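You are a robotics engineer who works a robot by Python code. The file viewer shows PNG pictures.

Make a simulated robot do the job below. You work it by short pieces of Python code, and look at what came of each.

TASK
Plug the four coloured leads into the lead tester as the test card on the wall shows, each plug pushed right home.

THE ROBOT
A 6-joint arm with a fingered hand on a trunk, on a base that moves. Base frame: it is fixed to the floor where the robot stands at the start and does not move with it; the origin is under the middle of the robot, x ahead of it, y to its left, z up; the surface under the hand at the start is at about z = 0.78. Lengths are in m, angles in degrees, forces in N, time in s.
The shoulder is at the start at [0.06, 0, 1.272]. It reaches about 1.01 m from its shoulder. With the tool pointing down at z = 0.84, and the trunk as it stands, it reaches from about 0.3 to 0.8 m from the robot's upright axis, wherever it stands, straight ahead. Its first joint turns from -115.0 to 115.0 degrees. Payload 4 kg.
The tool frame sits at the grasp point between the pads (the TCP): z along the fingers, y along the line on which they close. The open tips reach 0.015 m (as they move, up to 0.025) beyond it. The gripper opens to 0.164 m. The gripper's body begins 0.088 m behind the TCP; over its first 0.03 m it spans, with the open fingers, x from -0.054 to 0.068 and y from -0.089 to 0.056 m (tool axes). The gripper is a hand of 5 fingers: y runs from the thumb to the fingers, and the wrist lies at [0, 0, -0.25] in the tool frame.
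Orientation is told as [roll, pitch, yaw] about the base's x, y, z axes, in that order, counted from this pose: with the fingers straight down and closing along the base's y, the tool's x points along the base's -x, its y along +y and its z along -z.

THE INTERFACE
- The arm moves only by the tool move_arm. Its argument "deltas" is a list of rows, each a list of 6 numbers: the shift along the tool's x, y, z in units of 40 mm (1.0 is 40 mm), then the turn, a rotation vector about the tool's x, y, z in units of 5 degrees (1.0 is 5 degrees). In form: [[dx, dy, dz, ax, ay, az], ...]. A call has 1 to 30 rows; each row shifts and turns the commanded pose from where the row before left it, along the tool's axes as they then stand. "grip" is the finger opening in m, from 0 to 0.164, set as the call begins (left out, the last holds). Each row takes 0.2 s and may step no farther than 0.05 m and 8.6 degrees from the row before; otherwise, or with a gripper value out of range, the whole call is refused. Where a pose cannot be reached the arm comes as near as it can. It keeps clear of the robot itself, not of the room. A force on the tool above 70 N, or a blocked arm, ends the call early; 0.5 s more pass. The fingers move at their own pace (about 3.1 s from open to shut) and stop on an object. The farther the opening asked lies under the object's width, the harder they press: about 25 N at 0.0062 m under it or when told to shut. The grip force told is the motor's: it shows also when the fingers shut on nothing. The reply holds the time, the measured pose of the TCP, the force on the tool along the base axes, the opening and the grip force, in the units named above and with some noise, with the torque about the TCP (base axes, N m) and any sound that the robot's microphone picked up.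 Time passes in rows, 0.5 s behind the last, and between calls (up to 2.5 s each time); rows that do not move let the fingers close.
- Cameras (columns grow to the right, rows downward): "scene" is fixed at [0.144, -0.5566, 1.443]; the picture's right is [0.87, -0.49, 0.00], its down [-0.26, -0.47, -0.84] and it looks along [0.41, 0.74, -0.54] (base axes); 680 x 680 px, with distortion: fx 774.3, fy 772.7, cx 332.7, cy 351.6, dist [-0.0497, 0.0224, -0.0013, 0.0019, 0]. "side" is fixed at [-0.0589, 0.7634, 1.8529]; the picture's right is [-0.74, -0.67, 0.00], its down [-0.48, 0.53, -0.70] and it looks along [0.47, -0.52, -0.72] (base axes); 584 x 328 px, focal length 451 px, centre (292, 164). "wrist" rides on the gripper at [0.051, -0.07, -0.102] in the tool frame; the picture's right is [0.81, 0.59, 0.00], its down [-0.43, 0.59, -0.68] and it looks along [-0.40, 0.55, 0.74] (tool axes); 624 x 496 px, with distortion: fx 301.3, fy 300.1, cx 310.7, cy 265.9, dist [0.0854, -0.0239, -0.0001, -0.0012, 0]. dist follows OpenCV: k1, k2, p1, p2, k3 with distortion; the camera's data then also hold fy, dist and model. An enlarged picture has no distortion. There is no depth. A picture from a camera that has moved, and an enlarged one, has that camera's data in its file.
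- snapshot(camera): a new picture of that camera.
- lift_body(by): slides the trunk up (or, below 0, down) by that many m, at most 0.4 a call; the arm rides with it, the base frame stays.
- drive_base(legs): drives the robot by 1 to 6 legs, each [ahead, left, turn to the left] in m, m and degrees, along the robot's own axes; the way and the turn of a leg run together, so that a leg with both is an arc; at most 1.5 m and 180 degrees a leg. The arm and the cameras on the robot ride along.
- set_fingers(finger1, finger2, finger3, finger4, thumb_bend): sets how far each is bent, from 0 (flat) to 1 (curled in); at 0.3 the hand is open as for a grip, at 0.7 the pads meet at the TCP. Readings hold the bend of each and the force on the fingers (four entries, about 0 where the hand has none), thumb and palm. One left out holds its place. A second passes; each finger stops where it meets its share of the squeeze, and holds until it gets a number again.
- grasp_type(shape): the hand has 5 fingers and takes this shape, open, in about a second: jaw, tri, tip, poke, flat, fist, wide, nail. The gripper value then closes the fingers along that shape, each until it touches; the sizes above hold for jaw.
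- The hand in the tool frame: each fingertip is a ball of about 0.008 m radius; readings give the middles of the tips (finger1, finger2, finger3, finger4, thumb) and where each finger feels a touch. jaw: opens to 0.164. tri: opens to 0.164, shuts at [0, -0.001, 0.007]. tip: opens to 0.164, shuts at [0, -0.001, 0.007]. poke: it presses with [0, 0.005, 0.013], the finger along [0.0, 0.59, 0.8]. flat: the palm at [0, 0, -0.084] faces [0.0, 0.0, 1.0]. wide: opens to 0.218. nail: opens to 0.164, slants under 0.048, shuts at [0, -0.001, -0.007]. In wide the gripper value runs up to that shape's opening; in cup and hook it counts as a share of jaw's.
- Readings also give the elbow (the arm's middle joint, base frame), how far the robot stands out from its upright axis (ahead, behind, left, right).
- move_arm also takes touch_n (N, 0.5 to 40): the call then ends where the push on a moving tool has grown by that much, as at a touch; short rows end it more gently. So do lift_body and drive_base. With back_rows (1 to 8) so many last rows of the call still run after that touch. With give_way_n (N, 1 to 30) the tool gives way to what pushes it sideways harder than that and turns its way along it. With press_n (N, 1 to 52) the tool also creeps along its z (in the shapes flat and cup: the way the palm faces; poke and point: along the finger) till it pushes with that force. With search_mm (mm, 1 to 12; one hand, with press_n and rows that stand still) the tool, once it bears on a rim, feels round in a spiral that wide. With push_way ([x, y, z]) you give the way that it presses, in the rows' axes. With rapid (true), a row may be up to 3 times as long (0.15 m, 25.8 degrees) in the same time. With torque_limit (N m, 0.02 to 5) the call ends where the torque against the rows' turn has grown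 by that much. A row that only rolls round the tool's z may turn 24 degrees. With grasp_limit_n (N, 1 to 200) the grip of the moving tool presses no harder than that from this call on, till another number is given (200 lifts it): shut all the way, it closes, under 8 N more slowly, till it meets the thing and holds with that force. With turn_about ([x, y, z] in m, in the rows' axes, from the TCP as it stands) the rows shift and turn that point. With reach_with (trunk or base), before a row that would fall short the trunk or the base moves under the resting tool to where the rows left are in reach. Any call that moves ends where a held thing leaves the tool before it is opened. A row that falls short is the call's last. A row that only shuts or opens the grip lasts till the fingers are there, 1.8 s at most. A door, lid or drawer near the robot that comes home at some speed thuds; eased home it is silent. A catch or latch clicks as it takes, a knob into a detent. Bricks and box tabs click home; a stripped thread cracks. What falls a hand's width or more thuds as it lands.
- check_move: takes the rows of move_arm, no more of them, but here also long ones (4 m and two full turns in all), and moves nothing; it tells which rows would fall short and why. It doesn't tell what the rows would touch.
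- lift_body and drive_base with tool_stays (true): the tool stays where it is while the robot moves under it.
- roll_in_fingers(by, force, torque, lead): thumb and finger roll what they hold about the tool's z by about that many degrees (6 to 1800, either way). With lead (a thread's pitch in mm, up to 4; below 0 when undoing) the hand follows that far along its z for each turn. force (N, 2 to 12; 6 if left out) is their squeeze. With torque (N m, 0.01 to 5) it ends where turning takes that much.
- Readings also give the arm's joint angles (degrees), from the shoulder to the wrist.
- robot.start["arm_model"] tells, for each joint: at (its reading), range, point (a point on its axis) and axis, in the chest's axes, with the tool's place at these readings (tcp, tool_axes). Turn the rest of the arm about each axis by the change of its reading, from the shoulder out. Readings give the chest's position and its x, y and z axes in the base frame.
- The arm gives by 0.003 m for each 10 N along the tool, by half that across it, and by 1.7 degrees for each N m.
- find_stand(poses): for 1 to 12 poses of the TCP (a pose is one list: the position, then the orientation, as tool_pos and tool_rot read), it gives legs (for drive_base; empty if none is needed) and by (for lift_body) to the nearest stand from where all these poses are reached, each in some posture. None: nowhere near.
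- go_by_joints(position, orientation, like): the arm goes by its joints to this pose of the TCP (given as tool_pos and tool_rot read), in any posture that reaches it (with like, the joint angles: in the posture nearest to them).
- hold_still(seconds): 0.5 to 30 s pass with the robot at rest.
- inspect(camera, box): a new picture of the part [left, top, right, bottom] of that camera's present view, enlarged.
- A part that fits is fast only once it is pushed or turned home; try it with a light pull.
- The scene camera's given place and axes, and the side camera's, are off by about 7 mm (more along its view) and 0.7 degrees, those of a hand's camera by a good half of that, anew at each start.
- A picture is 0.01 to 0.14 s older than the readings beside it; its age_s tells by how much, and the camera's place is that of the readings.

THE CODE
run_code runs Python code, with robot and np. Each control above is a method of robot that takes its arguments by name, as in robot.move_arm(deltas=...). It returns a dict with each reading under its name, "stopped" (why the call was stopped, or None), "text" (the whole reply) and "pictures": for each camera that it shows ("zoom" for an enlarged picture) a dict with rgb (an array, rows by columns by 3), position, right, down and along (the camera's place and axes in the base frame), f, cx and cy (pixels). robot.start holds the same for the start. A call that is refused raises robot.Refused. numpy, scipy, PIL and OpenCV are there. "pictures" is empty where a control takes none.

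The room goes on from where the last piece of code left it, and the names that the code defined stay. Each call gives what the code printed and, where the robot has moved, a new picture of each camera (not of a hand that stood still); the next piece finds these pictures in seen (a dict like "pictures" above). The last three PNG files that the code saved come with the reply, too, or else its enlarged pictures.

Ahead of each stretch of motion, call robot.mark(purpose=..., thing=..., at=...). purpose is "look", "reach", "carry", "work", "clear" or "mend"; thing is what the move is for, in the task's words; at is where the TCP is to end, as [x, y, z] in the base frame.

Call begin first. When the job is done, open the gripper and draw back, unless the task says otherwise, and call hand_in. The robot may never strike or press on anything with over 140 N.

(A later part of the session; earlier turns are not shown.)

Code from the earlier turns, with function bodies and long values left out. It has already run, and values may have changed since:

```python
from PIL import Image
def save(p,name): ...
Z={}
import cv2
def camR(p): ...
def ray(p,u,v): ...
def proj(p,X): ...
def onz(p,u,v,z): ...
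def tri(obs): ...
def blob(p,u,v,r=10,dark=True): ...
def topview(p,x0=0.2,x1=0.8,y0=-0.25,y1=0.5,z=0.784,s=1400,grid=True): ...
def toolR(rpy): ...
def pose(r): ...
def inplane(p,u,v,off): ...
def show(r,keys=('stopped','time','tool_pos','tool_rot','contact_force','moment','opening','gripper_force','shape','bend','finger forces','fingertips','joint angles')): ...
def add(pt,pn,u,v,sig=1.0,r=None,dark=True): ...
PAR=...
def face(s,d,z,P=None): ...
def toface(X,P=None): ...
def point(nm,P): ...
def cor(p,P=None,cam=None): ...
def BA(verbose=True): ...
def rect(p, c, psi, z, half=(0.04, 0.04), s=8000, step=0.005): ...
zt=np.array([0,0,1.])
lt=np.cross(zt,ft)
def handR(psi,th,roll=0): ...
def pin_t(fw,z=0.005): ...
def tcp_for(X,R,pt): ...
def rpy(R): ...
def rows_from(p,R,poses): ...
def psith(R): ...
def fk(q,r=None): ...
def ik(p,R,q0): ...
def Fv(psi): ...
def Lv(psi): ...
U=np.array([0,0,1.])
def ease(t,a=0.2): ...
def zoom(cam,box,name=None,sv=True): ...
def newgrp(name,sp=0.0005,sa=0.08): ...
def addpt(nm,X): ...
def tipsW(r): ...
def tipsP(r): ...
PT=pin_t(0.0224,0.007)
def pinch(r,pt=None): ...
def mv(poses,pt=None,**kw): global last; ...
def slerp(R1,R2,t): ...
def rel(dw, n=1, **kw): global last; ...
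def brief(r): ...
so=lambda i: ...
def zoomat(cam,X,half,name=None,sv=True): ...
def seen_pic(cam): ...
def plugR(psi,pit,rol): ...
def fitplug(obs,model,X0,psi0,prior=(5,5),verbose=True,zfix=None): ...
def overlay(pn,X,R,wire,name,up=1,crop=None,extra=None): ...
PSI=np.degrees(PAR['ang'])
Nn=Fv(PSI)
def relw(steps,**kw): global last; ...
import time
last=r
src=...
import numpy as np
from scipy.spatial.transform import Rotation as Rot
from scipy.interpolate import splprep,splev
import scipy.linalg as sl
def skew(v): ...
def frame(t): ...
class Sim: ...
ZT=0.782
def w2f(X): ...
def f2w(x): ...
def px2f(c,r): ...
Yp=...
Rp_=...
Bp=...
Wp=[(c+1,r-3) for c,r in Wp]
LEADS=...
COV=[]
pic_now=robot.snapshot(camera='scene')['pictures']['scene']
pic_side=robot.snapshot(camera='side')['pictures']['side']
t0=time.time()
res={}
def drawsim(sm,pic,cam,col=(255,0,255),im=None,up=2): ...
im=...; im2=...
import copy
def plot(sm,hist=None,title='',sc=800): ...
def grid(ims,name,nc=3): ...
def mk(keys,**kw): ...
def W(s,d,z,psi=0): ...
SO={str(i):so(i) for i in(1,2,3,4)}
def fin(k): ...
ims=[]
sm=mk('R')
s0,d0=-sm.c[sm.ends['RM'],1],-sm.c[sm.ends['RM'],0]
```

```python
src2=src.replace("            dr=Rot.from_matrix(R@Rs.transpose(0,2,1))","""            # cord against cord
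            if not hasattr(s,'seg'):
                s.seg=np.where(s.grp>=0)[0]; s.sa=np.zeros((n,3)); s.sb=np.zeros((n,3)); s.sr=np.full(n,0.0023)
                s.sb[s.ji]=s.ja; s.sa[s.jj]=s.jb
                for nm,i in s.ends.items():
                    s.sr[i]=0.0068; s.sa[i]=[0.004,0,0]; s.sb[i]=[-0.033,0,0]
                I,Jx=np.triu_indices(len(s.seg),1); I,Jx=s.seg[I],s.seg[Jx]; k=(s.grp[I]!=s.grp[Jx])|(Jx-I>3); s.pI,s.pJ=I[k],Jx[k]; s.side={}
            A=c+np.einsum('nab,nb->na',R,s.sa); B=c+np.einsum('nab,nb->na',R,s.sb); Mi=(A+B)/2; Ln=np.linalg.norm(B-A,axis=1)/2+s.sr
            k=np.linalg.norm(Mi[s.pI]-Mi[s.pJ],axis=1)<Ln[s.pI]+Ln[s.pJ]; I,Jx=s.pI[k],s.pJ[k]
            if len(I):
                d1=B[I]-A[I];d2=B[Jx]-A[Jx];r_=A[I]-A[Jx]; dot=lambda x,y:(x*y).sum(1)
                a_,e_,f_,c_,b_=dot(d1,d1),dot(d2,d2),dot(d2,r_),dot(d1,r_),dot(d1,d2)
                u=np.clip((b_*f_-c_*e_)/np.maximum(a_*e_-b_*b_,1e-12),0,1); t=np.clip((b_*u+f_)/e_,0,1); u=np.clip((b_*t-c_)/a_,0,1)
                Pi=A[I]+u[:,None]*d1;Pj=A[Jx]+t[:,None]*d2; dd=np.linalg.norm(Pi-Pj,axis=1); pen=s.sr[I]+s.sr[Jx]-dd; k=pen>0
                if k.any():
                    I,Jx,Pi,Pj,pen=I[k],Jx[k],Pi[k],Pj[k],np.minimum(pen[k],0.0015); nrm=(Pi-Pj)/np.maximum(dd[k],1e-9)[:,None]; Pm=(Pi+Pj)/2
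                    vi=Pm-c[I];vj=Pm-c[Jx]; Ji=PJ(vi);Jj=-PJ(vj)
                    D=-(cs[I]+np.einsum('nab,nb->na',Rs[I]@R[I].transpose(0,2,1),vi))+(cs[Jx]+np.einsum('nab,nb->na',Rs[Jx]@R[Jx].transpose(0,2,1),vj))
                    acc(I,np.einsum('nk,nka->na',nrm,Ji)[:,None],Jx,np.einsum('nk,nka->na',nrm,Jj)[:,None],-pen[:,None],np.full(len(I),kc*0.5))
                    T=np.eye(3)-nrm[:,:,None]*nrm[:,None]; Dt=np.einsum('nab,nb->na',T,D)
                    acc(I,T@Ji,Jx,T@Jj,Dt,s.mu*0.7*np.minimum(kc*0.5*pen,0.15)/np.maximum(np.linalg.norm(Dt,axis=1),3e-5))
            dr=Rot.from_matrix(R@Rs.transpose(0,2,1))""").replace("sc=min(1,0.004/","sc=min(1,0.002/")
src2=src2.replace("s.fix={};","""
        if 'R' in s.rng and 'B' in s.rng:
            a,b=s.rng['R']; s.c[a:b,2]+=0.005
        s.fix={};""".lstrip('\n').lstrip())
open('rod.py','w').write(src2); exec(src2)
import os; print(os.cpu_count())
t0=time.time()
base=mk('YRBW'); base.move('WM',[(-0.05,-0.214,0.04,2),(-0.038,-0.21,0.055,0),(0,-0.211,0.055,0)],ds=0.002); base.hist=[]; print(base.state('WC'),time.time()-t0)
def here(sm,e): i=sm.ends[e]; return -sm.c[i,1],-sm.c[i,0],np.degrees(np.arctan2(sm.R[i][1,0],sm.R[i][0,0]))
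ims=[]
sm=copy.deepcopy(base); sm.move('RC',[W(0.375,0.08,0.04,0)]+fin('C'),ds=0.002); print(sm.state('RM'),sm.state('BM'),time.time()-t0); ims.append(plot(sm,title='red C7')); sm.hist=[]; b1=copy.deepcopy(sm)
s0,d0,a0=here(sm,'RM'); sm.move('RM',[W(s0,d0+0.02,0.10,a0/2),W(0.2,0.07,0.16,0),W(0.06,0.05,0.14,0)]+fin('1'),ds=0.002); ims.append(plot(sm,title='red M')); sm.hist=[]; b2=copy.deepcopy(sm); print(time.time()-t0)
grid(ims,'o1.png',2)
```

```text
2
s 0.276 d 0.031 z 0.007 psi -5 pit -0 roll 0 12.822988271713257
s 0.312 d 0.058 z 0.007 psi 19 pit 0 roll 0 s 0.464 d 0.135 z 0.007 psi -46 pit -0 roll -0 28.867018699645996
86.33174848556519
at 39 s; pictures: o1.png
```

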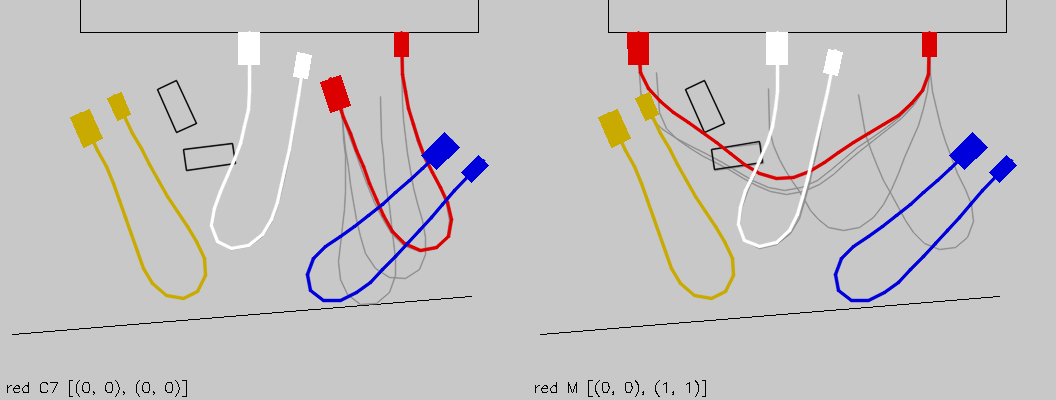

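```python
t0=time.time(); ims=[]
sm=copy.deepcopy(base)
sm.move('YC',[W(0.045,0.085,0.05,22),W(0.075,0.15,0.09,12),W(0.15,0.21,0.10,0),W(0.27,0.21,0.11,0),W(0.39,0.16,0.10,0),W(0.445,0.08,0.075,0)]+fin('D'),ds=0.0025); print(sm.state('YM'),sm.state('RM'),sm.state('RC'),sm.state('BM'),time.time()-t0); ims.append(plot(sm,title='yellow C7')); sm.hist=[]; z1=copy.deepcopy(sm)
s0,d0,a0=here(sm,'YM'); sm.move('YM',[W(s0,d0,0.07,a0*0.9),W(0.13,0.12,0.12,a0*0.4),W(0.153,0.06,0.08,0)]+fin('3'),ds=0.0025); ims.append(plot(sm,title='yellow M')); sm.hist=[]; z2=copy.deepcopy(sm); print(time.time()-t0)
grid(ims,'o1.png',2)
```

```text
s 0.101 d 0.197 z 0.007 psi 80 pit 5 roll -0 s 0.327 d 0.081 z 0.007 psi 2 pit 0 roll 0 s 0.369 d 0.075 z 0.007 psi 2 pit 1 roll -0 s 0.464 d 0.135 z 0.007 psi -46 pit -0 roll 0 62.37291932106018
84.83562755584717
at 39 s; pictures: o1.png
```

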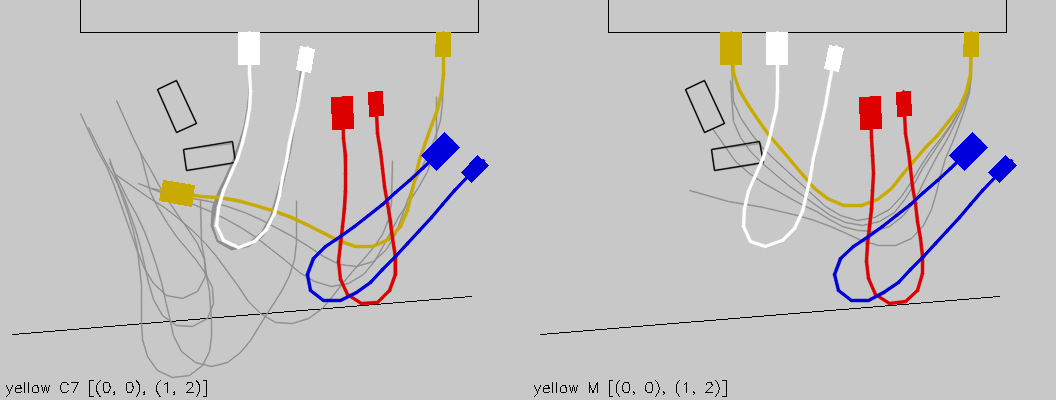

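```python
t0=time.time(); ims=[]
sm=copy.deepcopy(z2)
sm.move('RC',[W(0.375,0.07,0.03,0)]+fin('C'),ds=0.0025); print(sm.state('RM'),time.time()-t0); ims.append(plot(sm,title='red C7')); sm.hist=[]
s0,d0,a0=here(sm,'RM'); sm.move('RM',[W(s0,d0+0.01,0.10,a0/2),W(0.2,0.07,0.14,0),W(0.06,0.05,0.12,0)]+fin('1'),ds=0.0025); ims.append(plot(sm,title='red M')); sm.hist=[]; z3=copy.deepcopy(sm); print(time.time()-t0)
grid(ims,'o1.png',2)
```

```text
s 0.312 d 0.056 z 0.007 psi 17 pit 0 roll 0 8.822227716445923
45.65816020965576
at 39 s; pictures: o1.png
```

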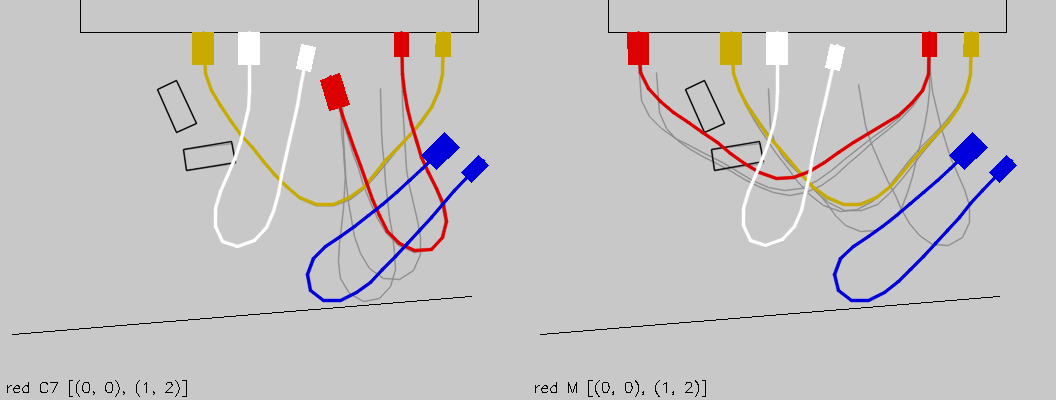

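```python
from scipy.interpolate import PchipInterpolator,CubicSpline
def path(way,pt,vmax=0.03,wmax=6.,ea=0.3,start=None):
    # way: list of (X,psi,th[,roll]); smooth curve from the present pose
    X0=pinch(last,pt); a=psith(pose(last)[1])
    K=[np.r_[X0,a[0],a[1],-a[2]*0]]+[np.r_[w[0],w[1],w[2],w[3] if len(w)>3 else 0] for w in way]; K=np.array(K)
    cost=lambda D:np.maximum(np.linalg.norm(D[:,:3],axis=1)/vmax,np.linalg.norm(D[:,3:],axis=1)/wmax)
    t=np.r_[0,np.cumsum(cost(np.diff(K,axis=0))+1e-6)]; f=PchipInterpolator(t,K,axis=0); tt=np.linspace(0,t[-1],500); D=f(tt)
    L=np.r_[0,np.cumsum(cost(np.diff(D,axis=0))+1e-9)]; N=min(30,max(2,int(np.ceil(L[-1]/(1-ea)))))
    Q=f(np.interp(ease(np.arange(1,N+1)/N,ea)*L[-1],L,tt))
    return [(q[:3],handR(*q[3:])) for q in Q]
for q in [(84,157),(119,178),(117,201),(81,180)]: 
    o,d=ray(cor(Z['b']),*q); t=(face(0,0,0)-o)@Nn/(d@Nn); print(toface(o+t*d))
cY=face(0.048,0.093,0.796)
Image.fromarray(np.hstack([rect(cor(Z['d']),cY,np.radians(35),0.796,half=(0.04,0.03),s=8000),rect(cor(Z['g']),cY,np.radians(35),0.796,half=(0.04,0.03),s=8000)])).save('r1.png')
```

```text
[0.2894 0.0003 0.8416]
[0.3058 0.0003 0.8418]
[0.3058 0.0003 0.8319]
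[0.2888 0.0003 0.8314]
at 39 s; pictures: r1.png
```

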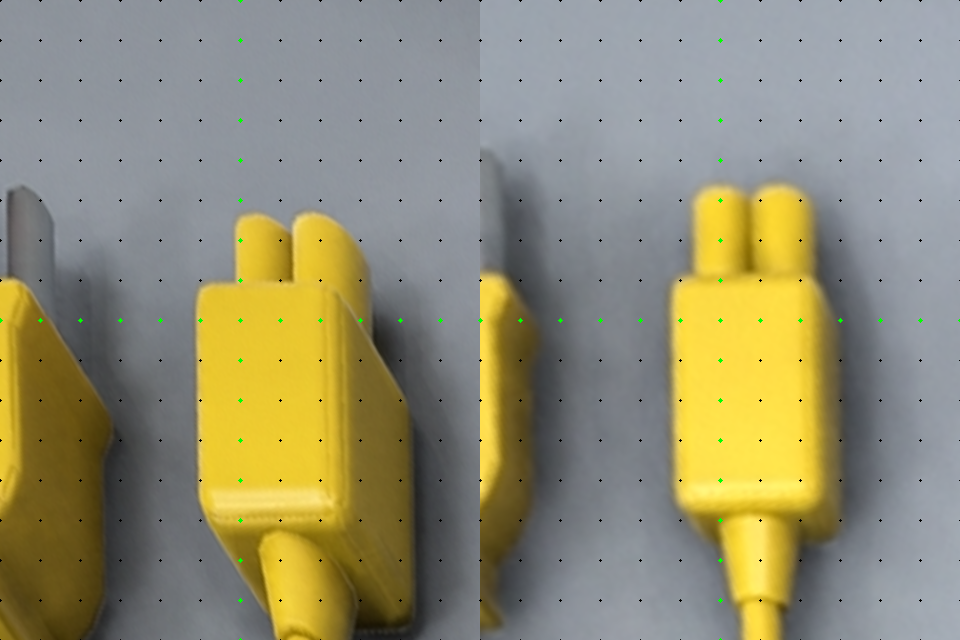

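```python
CF=cY+0.0053*Fv(35)-0.003*Lv(35); psiP=35.5
XG=CF-0.021*Fv(psiP); XG[2]=0.7945
X0=pinch(last); f0=toface(X0); fg=toface(XG); print(f0,fg)
way=[(face(f0[0],f0[1]+0.008,f0[2]+0.028),18.6,9.5),(face(0.16,0.06,0.892),23,12),(face(0.08,0.09,0.872),32,15),(XG+0.035*U,psiP,16)]
poses=path(way,PT); print(len(poses))
robot.mark(purpose='reach',thing='yellow lead, connector',at=[float(x) for x in tcp_for(XG,handR(psiP,16),PT)])
r=mv(poses); brief(r)
zoom('wrist',[205,70,405,229],'w10')
zoomat('scene',face(so(4),0.012,PAR['zs']),56,'c9'); zoomat('side',face(so(4),0.015,PAR['zs']),48,'s9')
```

```text
[0.2124 0.0308 0.8449] [0.0573 0.1061 0.7945]
12
stopped None | pinch [0.5084 0.3023 0.8289] want [0.5087 0.3016 0.8295] | psi,th,roll [35.54 15.8   0.01] | F [-0.3, 0.3, 0.1] None ff [0.0, 0.1, 0.0, 0.0, 0.0, 0.0] t 41.3
    ["joints allow a turn about the tool's z of: [60.0, -280.0]"]
stopped None | pinch [0.5084 0.3023 0.8289] sdz [0.0565 0.1062 0.8289] | psi,th,roll [35.54 15.8   0.01] | F [-0.3, 0.3, 0.1] None M [-0.03, -0.01, -0.01] ff [0.0, 0.1, 0.0, 0.0, 0.0, 0.0] bend [0.56, 0.75, 0.75, 0.75, 0.56] t 41.3
    tips [ 0.0295  0.0219  0.0066  0.0275 -0.0198  0.0055] z [0.8312 0.8317]
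at 41 s; pictures: scene, wrist, side, w10.png, c9.png, s9.png
```

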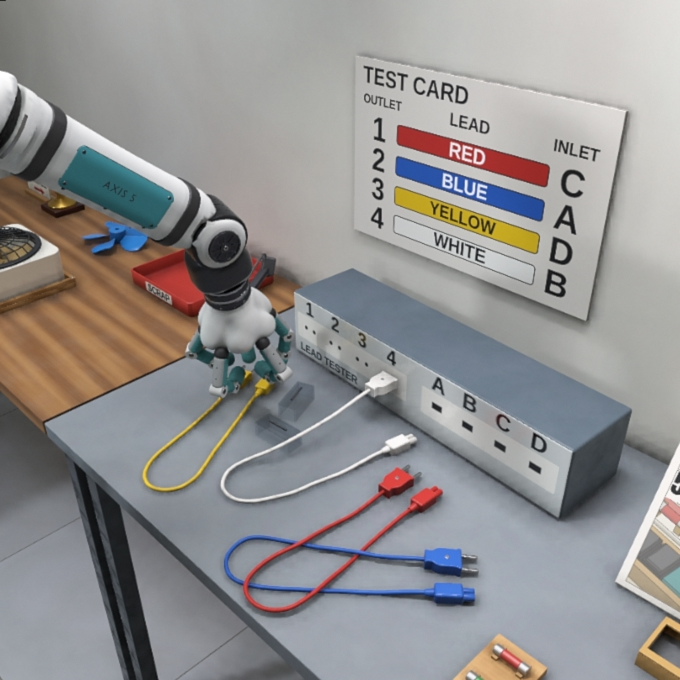

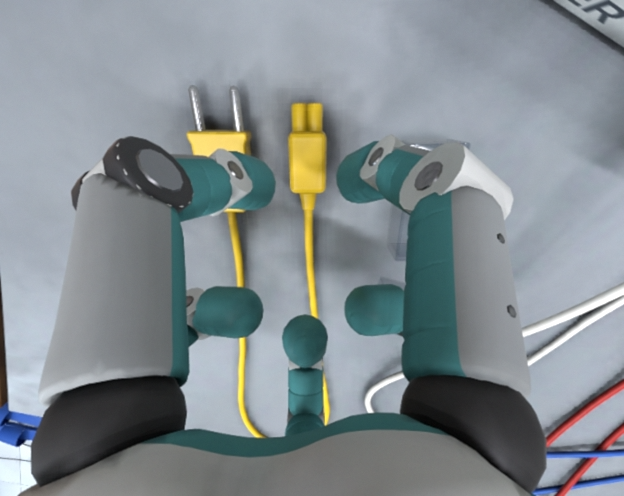

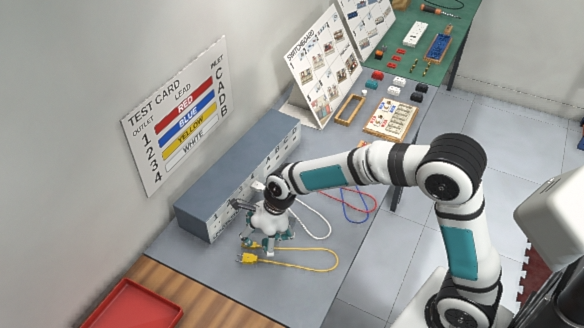

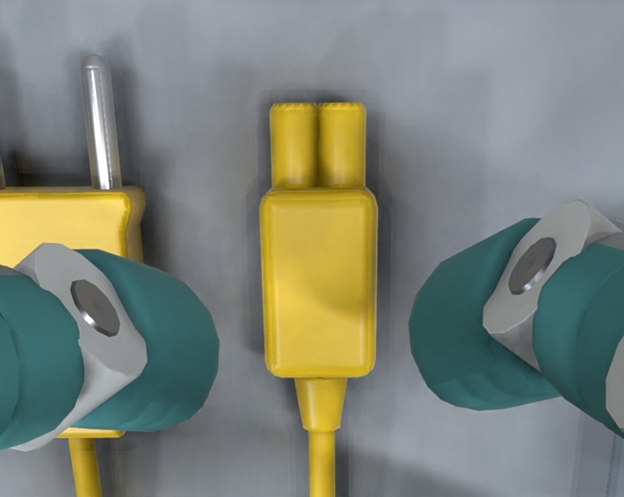

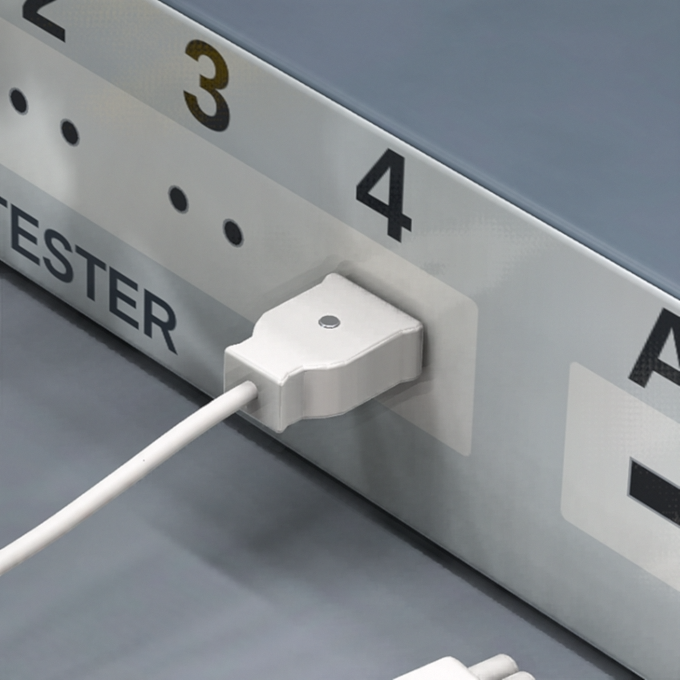

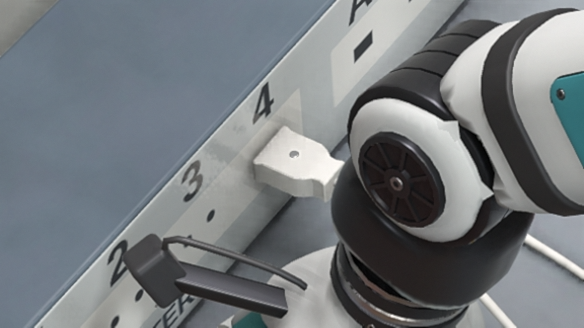

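```python
print('white screw',tri([(cor(Z['c9']),328,321),(cor(Z['s9']),294,154)]),toface(tri([(cor(Z['c9']),328,321),(cor(Z['s9']),294,154)])[0]))
Xc=pinch(last); 
Image.fromarray(np.hstack([rect(cor(Z['w10']),Xc,np.radians(35.54),z,half=(0.04,0.04),s=8000) for z in(0.795,0.789)])).save('r1.png')
```

```text
white screw (array([0.6265, 0.1675, 0.8447]), [np.float64(0.1), np.float64(0.1)]) [0.2115 0.0162 0.8447]
at 41 s; pictures: r1.png
```

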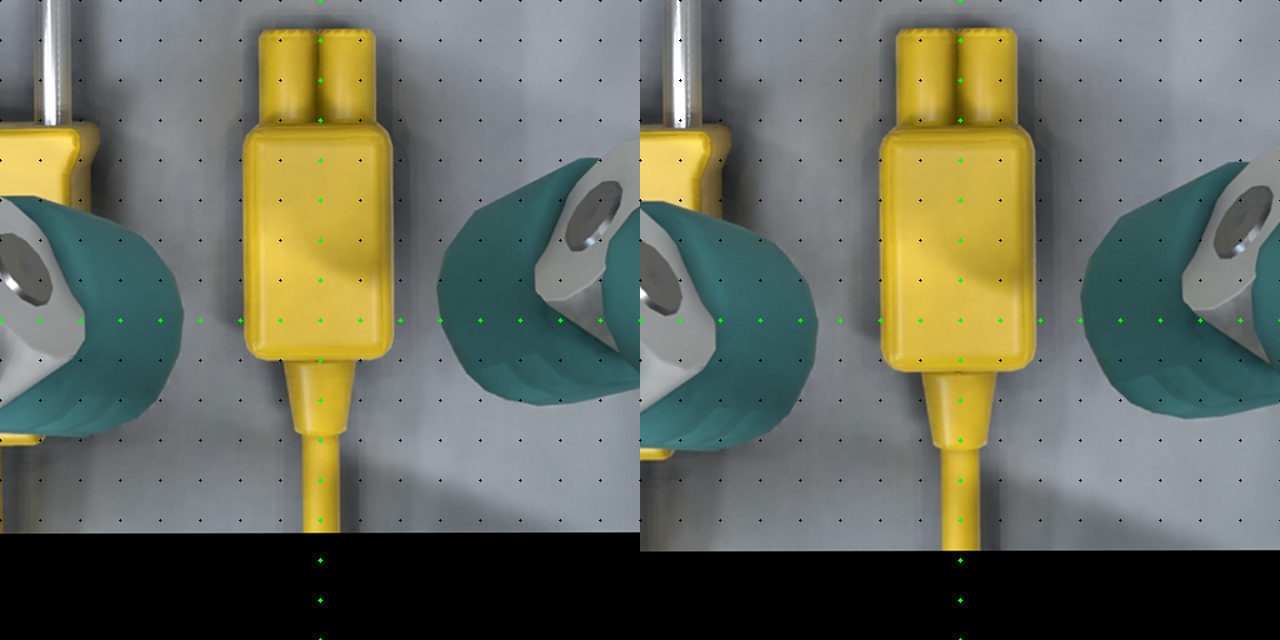

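```python
XG=Xc+0.002*Fv(36)+0.0005*Lv(36); XG[2]=0.7945
r=mv(path([(XG,36,16)],PT,vmax=0.008),touch_n=3); brief(r)
if not r['stopped']:
    r=robot.set_fingers(finger1=0.7,thumb_bend=0.7); last=r; brief(r)
zoom('wrist',[205,70,405,229],'w10')
```

```text
stopped None | pinch [0.5092 0.3036 0.7943] want [0.5097 0.3039 0.7945] | psi,th,roll [36.01 16.07  0.32] | F [-0.3, 0.6, 0.3] None ff [0.0, 0.0, 0.1, 0.0, 0.0, 0.1] t 43.4
    ["joints allow a turn about the tool's z of: [60.0, -280.0]"]
stopped None | pinch [0.5092 0.3036 0.7943] sdz [0.0554 0.1052 0.7943] | psi,th,roll [36.01 16.07  0.32] | F [-0.3, 0.6, 0.3] None M [0.04, -0.01, 0.02] ff [0.0, 0.0, 0.1, 0.0, 0.0, 0.1] bend [0.56, 0.75, 0.75, 0.75, 0.56] t 43.4
    tips [ 0.0295  0.0219  0.0066  0.0275 -0.0198  0.0055] z [0.7965 0.7972]
stopped None | pinch [0.5093 0.3035 0.7944] sdz [0.0555 0.1051 0.7944] | psi,th,roll [36.01 16.07  0.32] | F [0.7, 0.6, 0.6] [-0.07, 0.16, 0.69] M [0.01, 0.0, 0.01] ff [0.1, 0.0, 0.0, 0.1, 0.1, 0.1] bend [0.59, 0.75, 0.75, 0.75, 0.82] t 44.6
    tips [ 0.0245  0.0116  0.0122 -0.007   0.0056 -0.0054] z [0.7899 0.7981]
at 45 s; pictures: scene, wrist, side, w10.png
```

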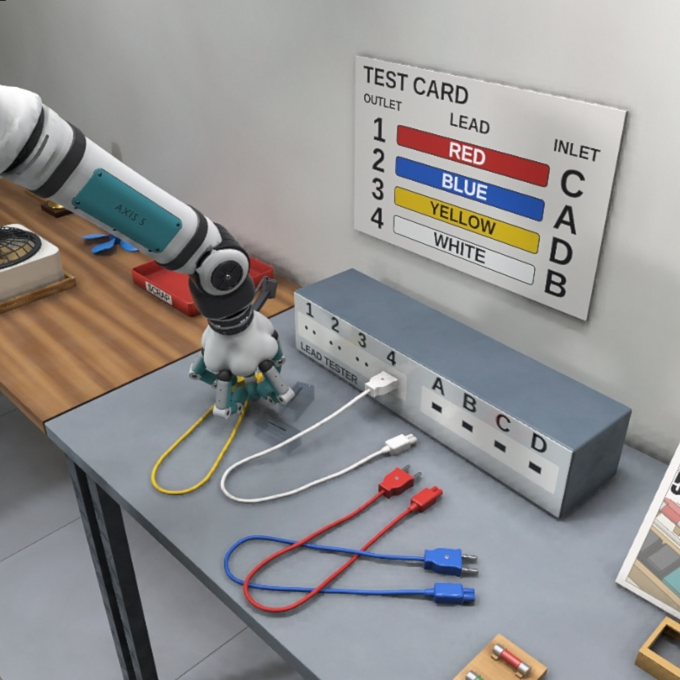

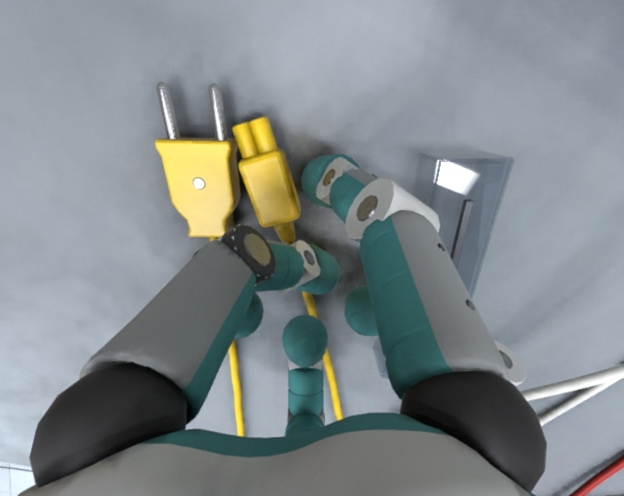

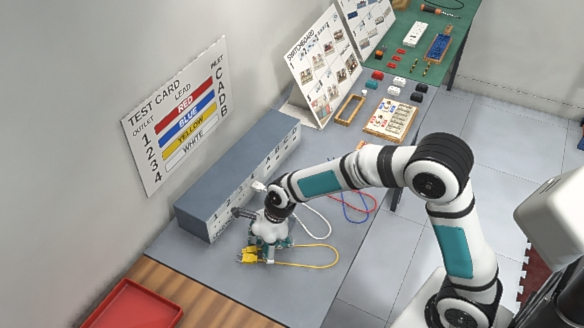

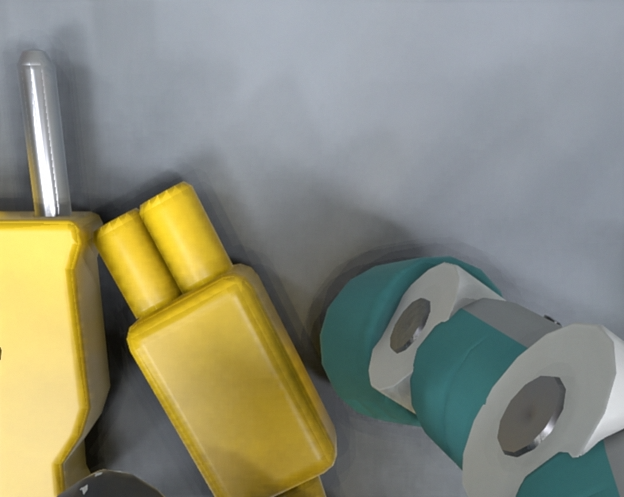

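```python
r=robot.hold_still(seconds=0.5); last=r; print(r['text']); brief(r)
zoomat('scene',pinch(last)+0.03*U,60,'c10'); zoomat('side',pinch(last)+0.02*U,48,'s10')
```

```text
time: 45.2
tool_pos: [0.4901, 0.2895, 0.7953]
tool_rot: [-13.3, 9.1, 160.9]
contact_force: [0.3, 0.1, 0.8]
mean force: [-0.38, -0.32, -0.01]
moment: [0.01, 0.0, -0.02]
opening: 0.0
gripper_force: 0.0
shape: fingers
bend: [0.66, 0.75, 0.75, 0.75, 0.74]
finger forces: [0.0, 0.0, 0.1, 0.0, 0.0, 0.0]
fingertips: [[0.0117, -0.0048, 0.0089], [0.0158, 0.022, -0.0302], [-0.0156, 0.0217, -0.0321], [-0.0261, -0.0078, -0.0318], [0.0005, -0.003, 0.0035]]
joint angles: [-11.3, 17.6, 0.0, 116.0, 13.2, 32.4, 108.7]
elbow: [0.1203, 0.1837, 1.2875]
trunk travel left (down, up): [-0.491, 0.499]
robot x, y, heading: [-0.0792, 0.1558, -0.1]
stands out: [0.637, 0.344, 0.317, 0.316]
chest position: [-0.0793, 0.1594, 0.9632]
chest axes: [[1.0, -0.0043, -0.0012], [0.0043, 1.0, -0.0011], [0.0012, 0.0011, 1.0]]
stopped None | pinch [0.5091 0.3033 0.7948] sdz [0.0557 0.1054 0.7948] | psi,th,roll [36.01 16.07  0.32] | F [0.3, 0.1, 0.8] [-0.38, -0.32, -0.01] M [0.01, 0.0, -0.02] ff [0.0, 0.0, 0.1, 0.0, 0.0, 0.0] bend [0.66, 0.75, 0.75, 0.75, 0.74] t 45.2
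    tips [ 0.0108  0.0066  0.0089  0.0027 -0.0014  0.0035] z [0.7897 0.7927]
at 45 s; pictures: scene, wrist, side, c10.png, s10.png
```

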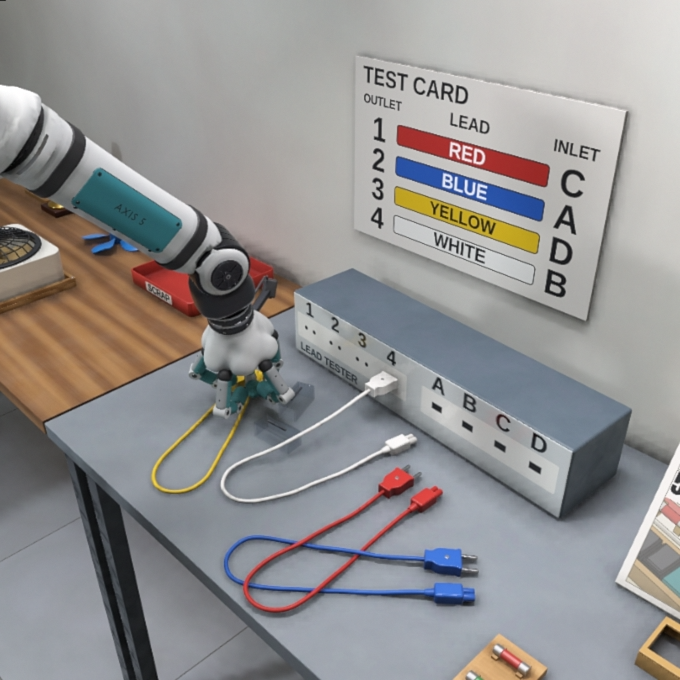

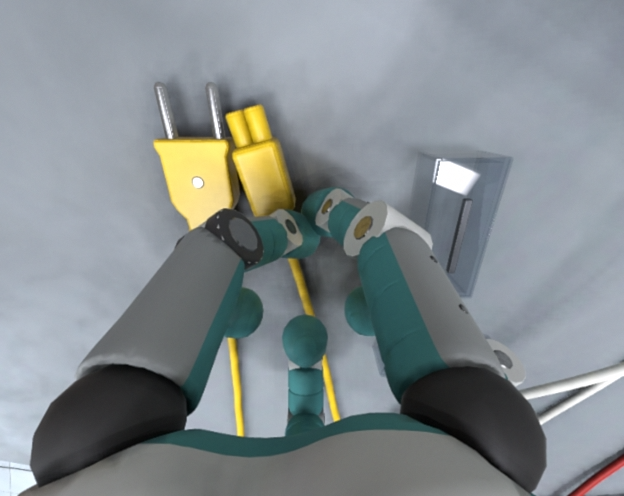

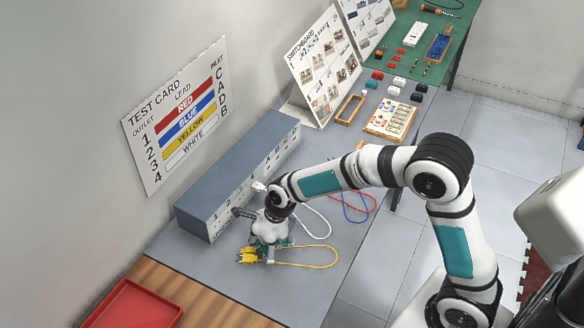

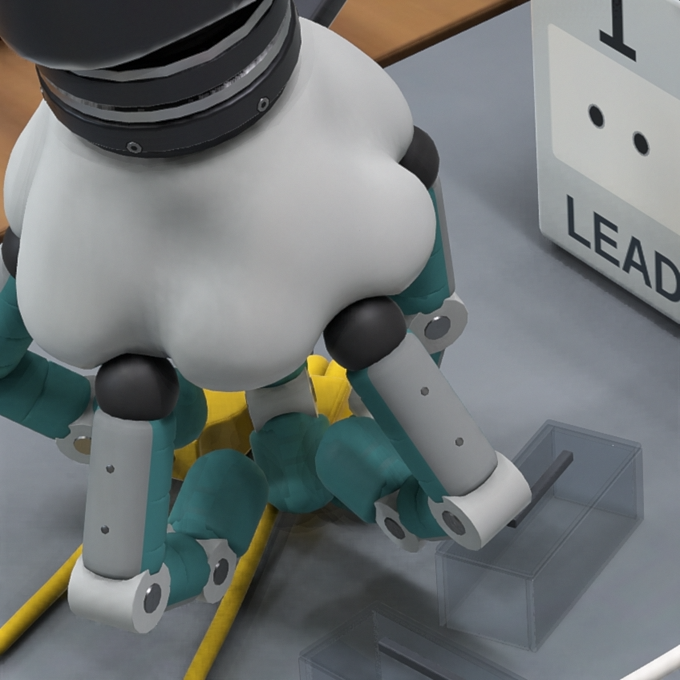

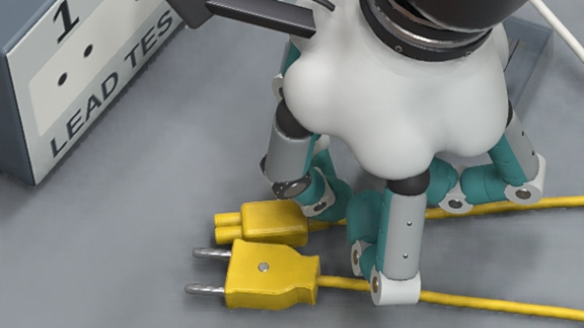

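```python
def psith(R):
    zw=R@zt; lw=R@lt
    psi=np.degrees(np.arctan2(lw[0],-lw[1])); return psi,np.degrees(np.arcsin(zw@Fv(psi))),np.degrees(np.arcsin(-lw[2]))
def path(way,pt,vmax=0.03,wmax=6.,ea=0.3):
    X0=pinch(last,pt); a=psith(pose(last)[1])
    K=np.array([np.r_[X0,a]]+[np.r_[w[0],w[1],w[2],w[3] if len(w)>3 else 0] for w in way])
    cost=lambda D:np.maximum(np.linalg.norm(D[:,:3],axis=1)/vmax,np.linalg.norm(D[:,3:],axis=1)/wmax)
    t=np.r_[0,np.cumsum(cost(np.diff(K,axis=0))+1e-6)]; f=PchipInterpolator(t,K,axis=0); tt=np.linspace(0,t[-1],500); D=f(tt)
    L=np.r_[0,np.cumsum(cost(np.diff(D,axis=0))+1e-9)]; N=min(30,max(2,int(np.ceil(L[-1]/(1-ea)))))
    Q=f(np.interp(ease(np.arange(1,N+1)/N,ea)*L[-1],L,tt))
    return [(q[:3],handR(*q[3:])) for q in Q]
wp=cor(seen['wrist'],cam='wrist')
a=onz(wp,254,144,0.795); b=onz(wp,271,212,0.795); print(a,b,np.degrees(np.arctan2((a-b)[1],(a-b)[0])))
ft=np.array([np.cos(np.radians(-18)),np.sin(np.radians(-18)),0]); lt=np.cross(zt,ft); Bt=np.stack([ft,lt,zt],1)
PT=pin_t(0.005,0.009)
print(psith(pose(last)[1]),pinch(last))
psiP=np.degrees(np.arctan2((a-b)[1],(a-b)[0])); XG=a-0.030*Fv(psiP); XG[2]=0.7915
X0=pinch(last); a0=psith(pose(last)[1])
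robot.mark(purpose='mend',thing='yellow lead, connector: new grip',at=[float(x) for x in tcp_for(XG,handR(psiP,22),PT)])
r=mv(path([(X0+0.022*U,a0[0]+2,a0[1],a0[2]),(XG+0.05*U,psiP,22)],PT))
r=robot.set_fingers(finger1=1.0,finger2=0.62,thumb_bend=0.62); last=r; show(r)
```

```text
[0.5151 0.3325 0.795 ] [0.4962 0.3128 0.795 ] 46.25862572810167
(np.float64(1.0561342072464899), np.float64(12.929988076084209), np.float64(9.622912631178586)) [0.497  0.2909 0.7878]
stopped stopped in row 3: the held thing left the tool; the commanded pose is now the measured one | pinch [0.498  0.2918 0.7937] want [0.4943 0.3109 0.8415] | psi,th,roll [ 1.34 13.05  9.37] | F [-0.8, 0.1, -0.4] None ff [0.0, 0.0, 0.1, 0.1, 0.0, 0.1] t 46.3
    ["joints allow a turn about the tool's z of: [60.0, -280.0]", 'stopped in row 3: the held thing left the tool; the commanded pose is now the measured one']
stopped : None
time : 47.6
tool_pos : [0.4907, 0.2901, 0.8015]
tool_rot : [-13.2, 9.3, 161.2]
contact_force : [0.1, -0.2, -0.1]
moment : [-0.02, 0.02, 0.0]
opening : 0.0164
gripper_force : 0.0
shape : fingers
bend : [0.83, 0.82, 0.75, 0.75, 0.62]
finger forces : [0.0, 0.0, 0.0, 0.0, 0.0, 0.0]
fingertips : [[-0.0139, 0.0021, -0.0121], [0.0035, 0.0081, -0.0277], [-0.0156, 0.0217, -0.0321], [-0.0261, -0.0078, -0.0318], [0.0007, -0.0209, 0.004]]
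joint angles : [-11.5, 16.9, 0.0, 115.8, 12.7, 33.4, 109.1]
at 48 s; pictures: scene, wrist, side
```

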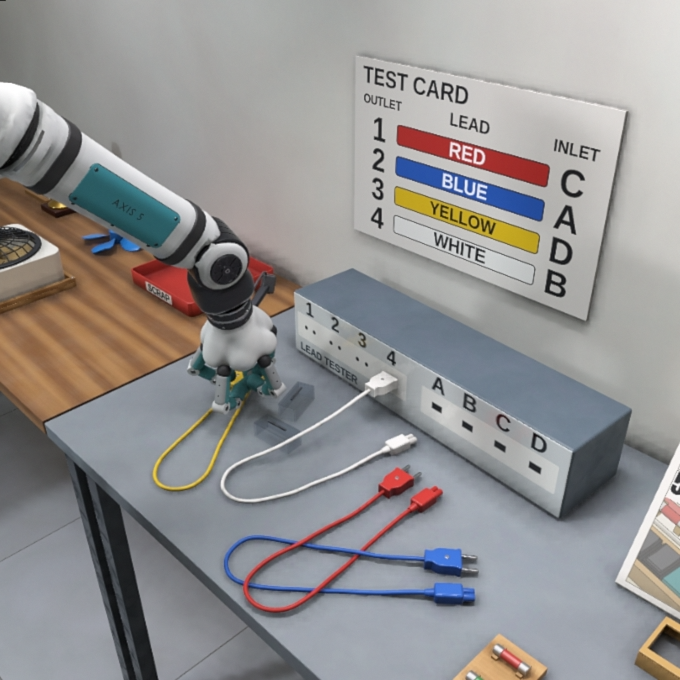

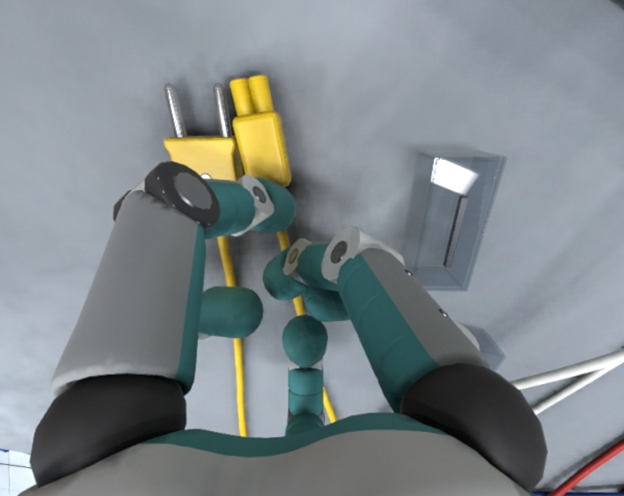

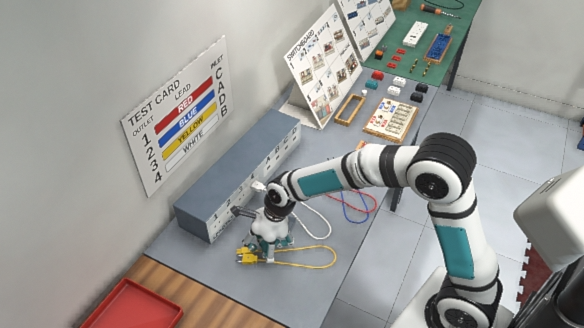

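```python
wp=cor(seen['wrist'],cam='wrist')
a=onz(wp,256,114,0.795); b=onz(wp,268,184,0.795); psiP=np.degrees(np.arctan2((a-b)[1],(a-b)[0])); print(a,b,psiP)
XG=a-0.035*Fv(psiP); XG[2]=0.7915
X0=pinch(last); a0=psith(pose(last)[1])
r=mv(path([(X0+0.022*U,a0[0]+2,a0[1],a0[2]),(XG+0.05*U,psiP,22)],PT)); show(r); print(tipsP(r))
zoomat('scene',pinch(last)+0.03*U,70,'c10'); zoomat('side',pinch(last)+0.0*U,55,'s10')
```

```text
[0.5239 0.3382 0.795 ] [0.5044 0.3204 0.795 ] 42.34175194498957
stopped None | pinch [0.4969 0.3159 0.8427] want [0.498  0.3147 0.8415] | psi,th,roll [42.51 22.02  0.27] | F [-0.4, 0.3, -0.1] None ff [0.1, 0.0, 0.0, 0.0, 0.0, 0.0] t 50.2
    ["joints allow a turn about the tool's z of: [110.0, -230.0]"]
stopped : None
time : 50.2
tool_pos : [0.491, 0.3105, 0.8492]
tool_rot : [-7.4, 20.8, -156.9]
contact_force : [-0.4, 0.3, -0.1]
moment : [0.04, -0.04, -0.01]
opening : 0.0203
gripper_force : 0.1
shape : fingers
bend : [0.85, 0.84, 0.75, 0.75, 0.63]
finger forces : [0.1, 0.0, 0.0, 0.0, 0.0, 0.0]
fingertips : [[-0.0156, 0.0002, -0.018], [0.002, 0.0058, -0.0277], [-0.0156, 0.0217, -0.0321], [-0.0261, -0.0078, -0.0318], [0.0004, -0.0218, 0.0043]]
joint angles : [-11.3, 11.6, 0.0, 116.5, 20.6, 34.6, 61.4]
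[[-0.0149 -0.0046 -0.018 ]
 [ 0.0001  0.0061 -0.0277]
 [-0.0215  0.0158 -0.0321]
 [-0.0224 -0.0155 -0.0318]
 [ 0.0071 -0.0206  0.0043]]
at 50 s; pictures: scene, wrist, side, c10.png, s10.png
```

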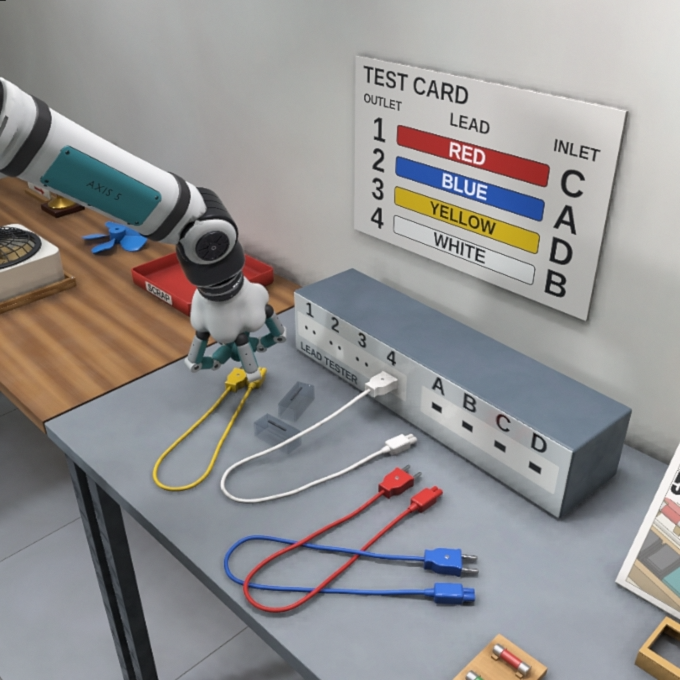

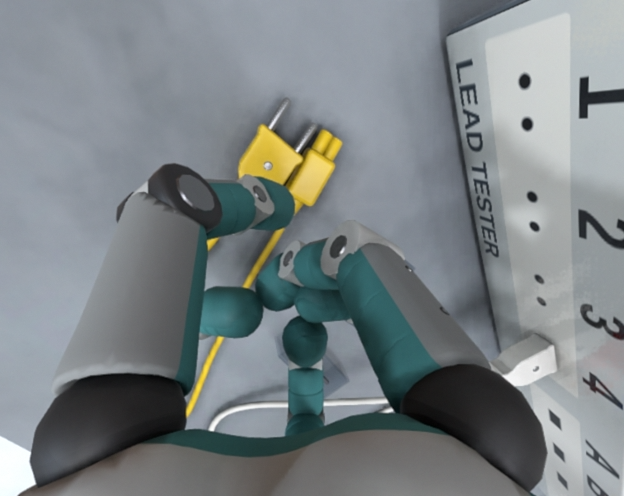

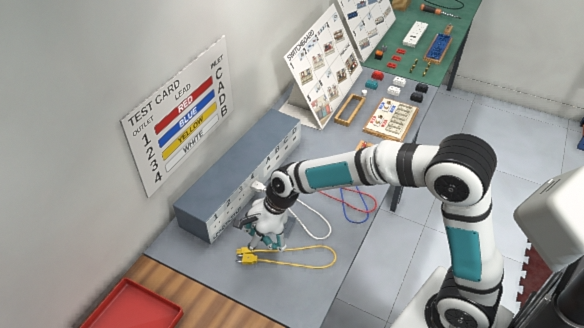

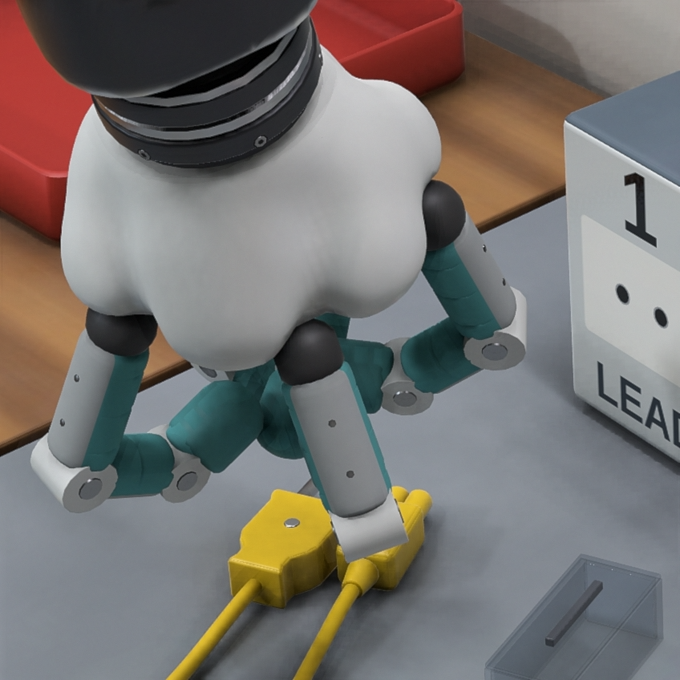

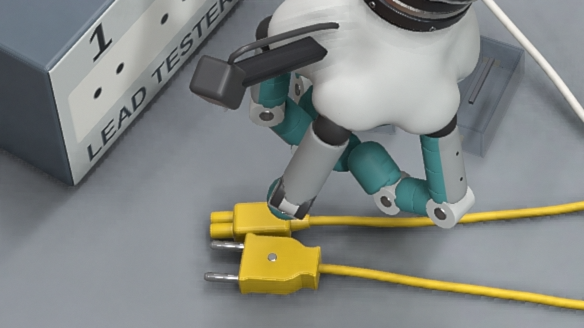

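```python
r=robot.set_fingers(finger2=0.42); last=r; show(r,('bend','finger forces')); print(tipsP(r))
```

```text
bend : [0.92, 0.71, 0.75, 0.75, 0.63]
finger forces : [0.0, 0.0, 0.1, 0.0, 0.0, 0.0]
[[-0.022   0.0002 -0.0307]
 [ 0.0069  0.0211 -0.0132]
 [-0.0215  0.0158 -0.0321]
 [-0.023  -0.0163 -0.0316]
 [ 0.0071 -0.0206  0.0043]]
at 51 s; pictures: scene, wrist, side
```

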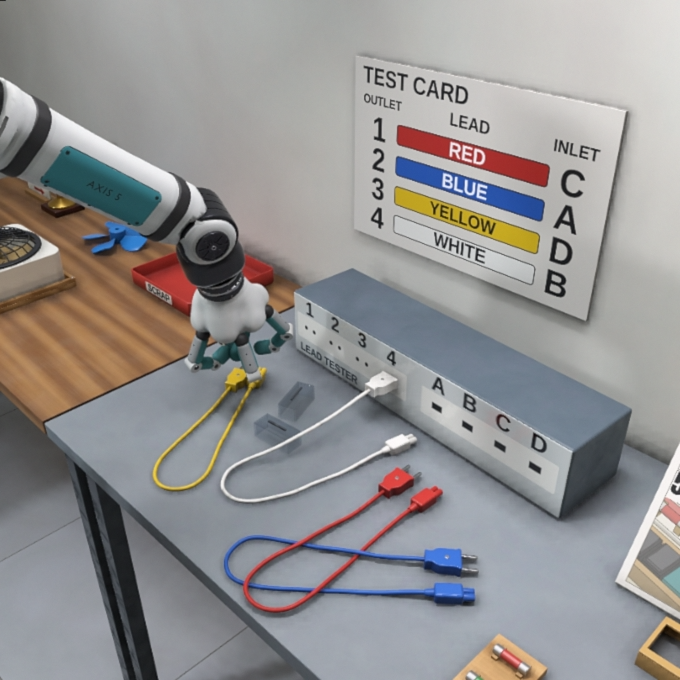

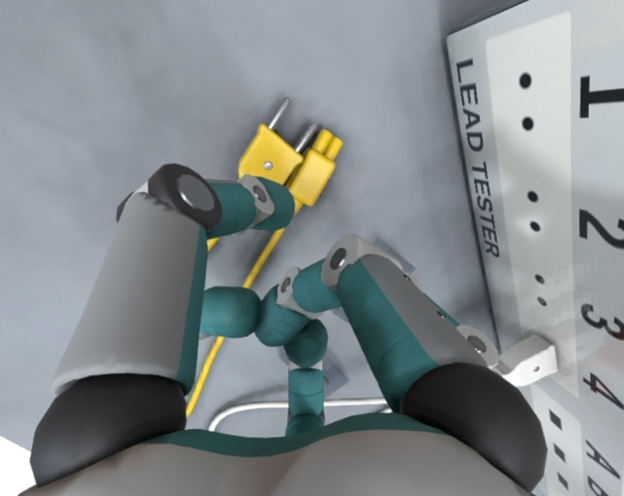

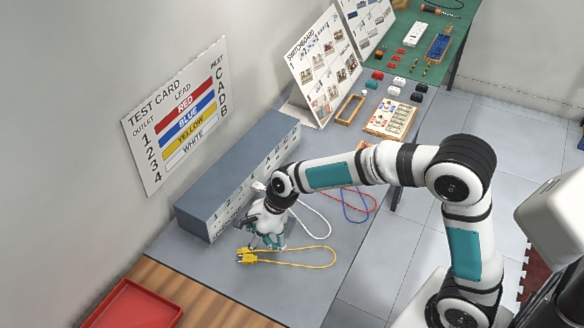

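```python
r=robot.hold_still(seconds=0.7); print(tipsP(r)[1])
r=robot.set_fingers(finger2=0.62); last=r; show(r,('bend','finger forces')); print(tipsP(r))
zoom('wrist',[200,75,400,234],'w11'); 
Xc=pinch(last); print(psith(pose(last)[1]))
Image.fromarray(np.hstack([rect(cor(Z['w11']),Xc+0.02*Fv(42.5),np.radians(42.5),z,half=(0.045,0.045),s=7000) for z in(0.795,0.789)])).save('r1.png')
```

```text
[ 0.0138  0.0432 -0.0034]
bend : [1.0, 0.6, 0.75, 0.75, 0.63]
finger forces : [0.0, 0.0, 0.0, 0.0, 0.0, 0.1]
[[-0.0216  0.     -0.048 ]
 [ 0.0077  0.0267  0.0071]
 [-0.0215  0.0158 -0.0321]
 [-0.0225 -0.0159 -0.0324]
 [ 0.0071 -0.0206  0.0043]]
(np.float64(42.51320648221997), np.float64(22.020428519774327), np.float64(0.27355853664093577))
at 53 s; pictures: scene, wrist, side, w11.png, r1.png
```

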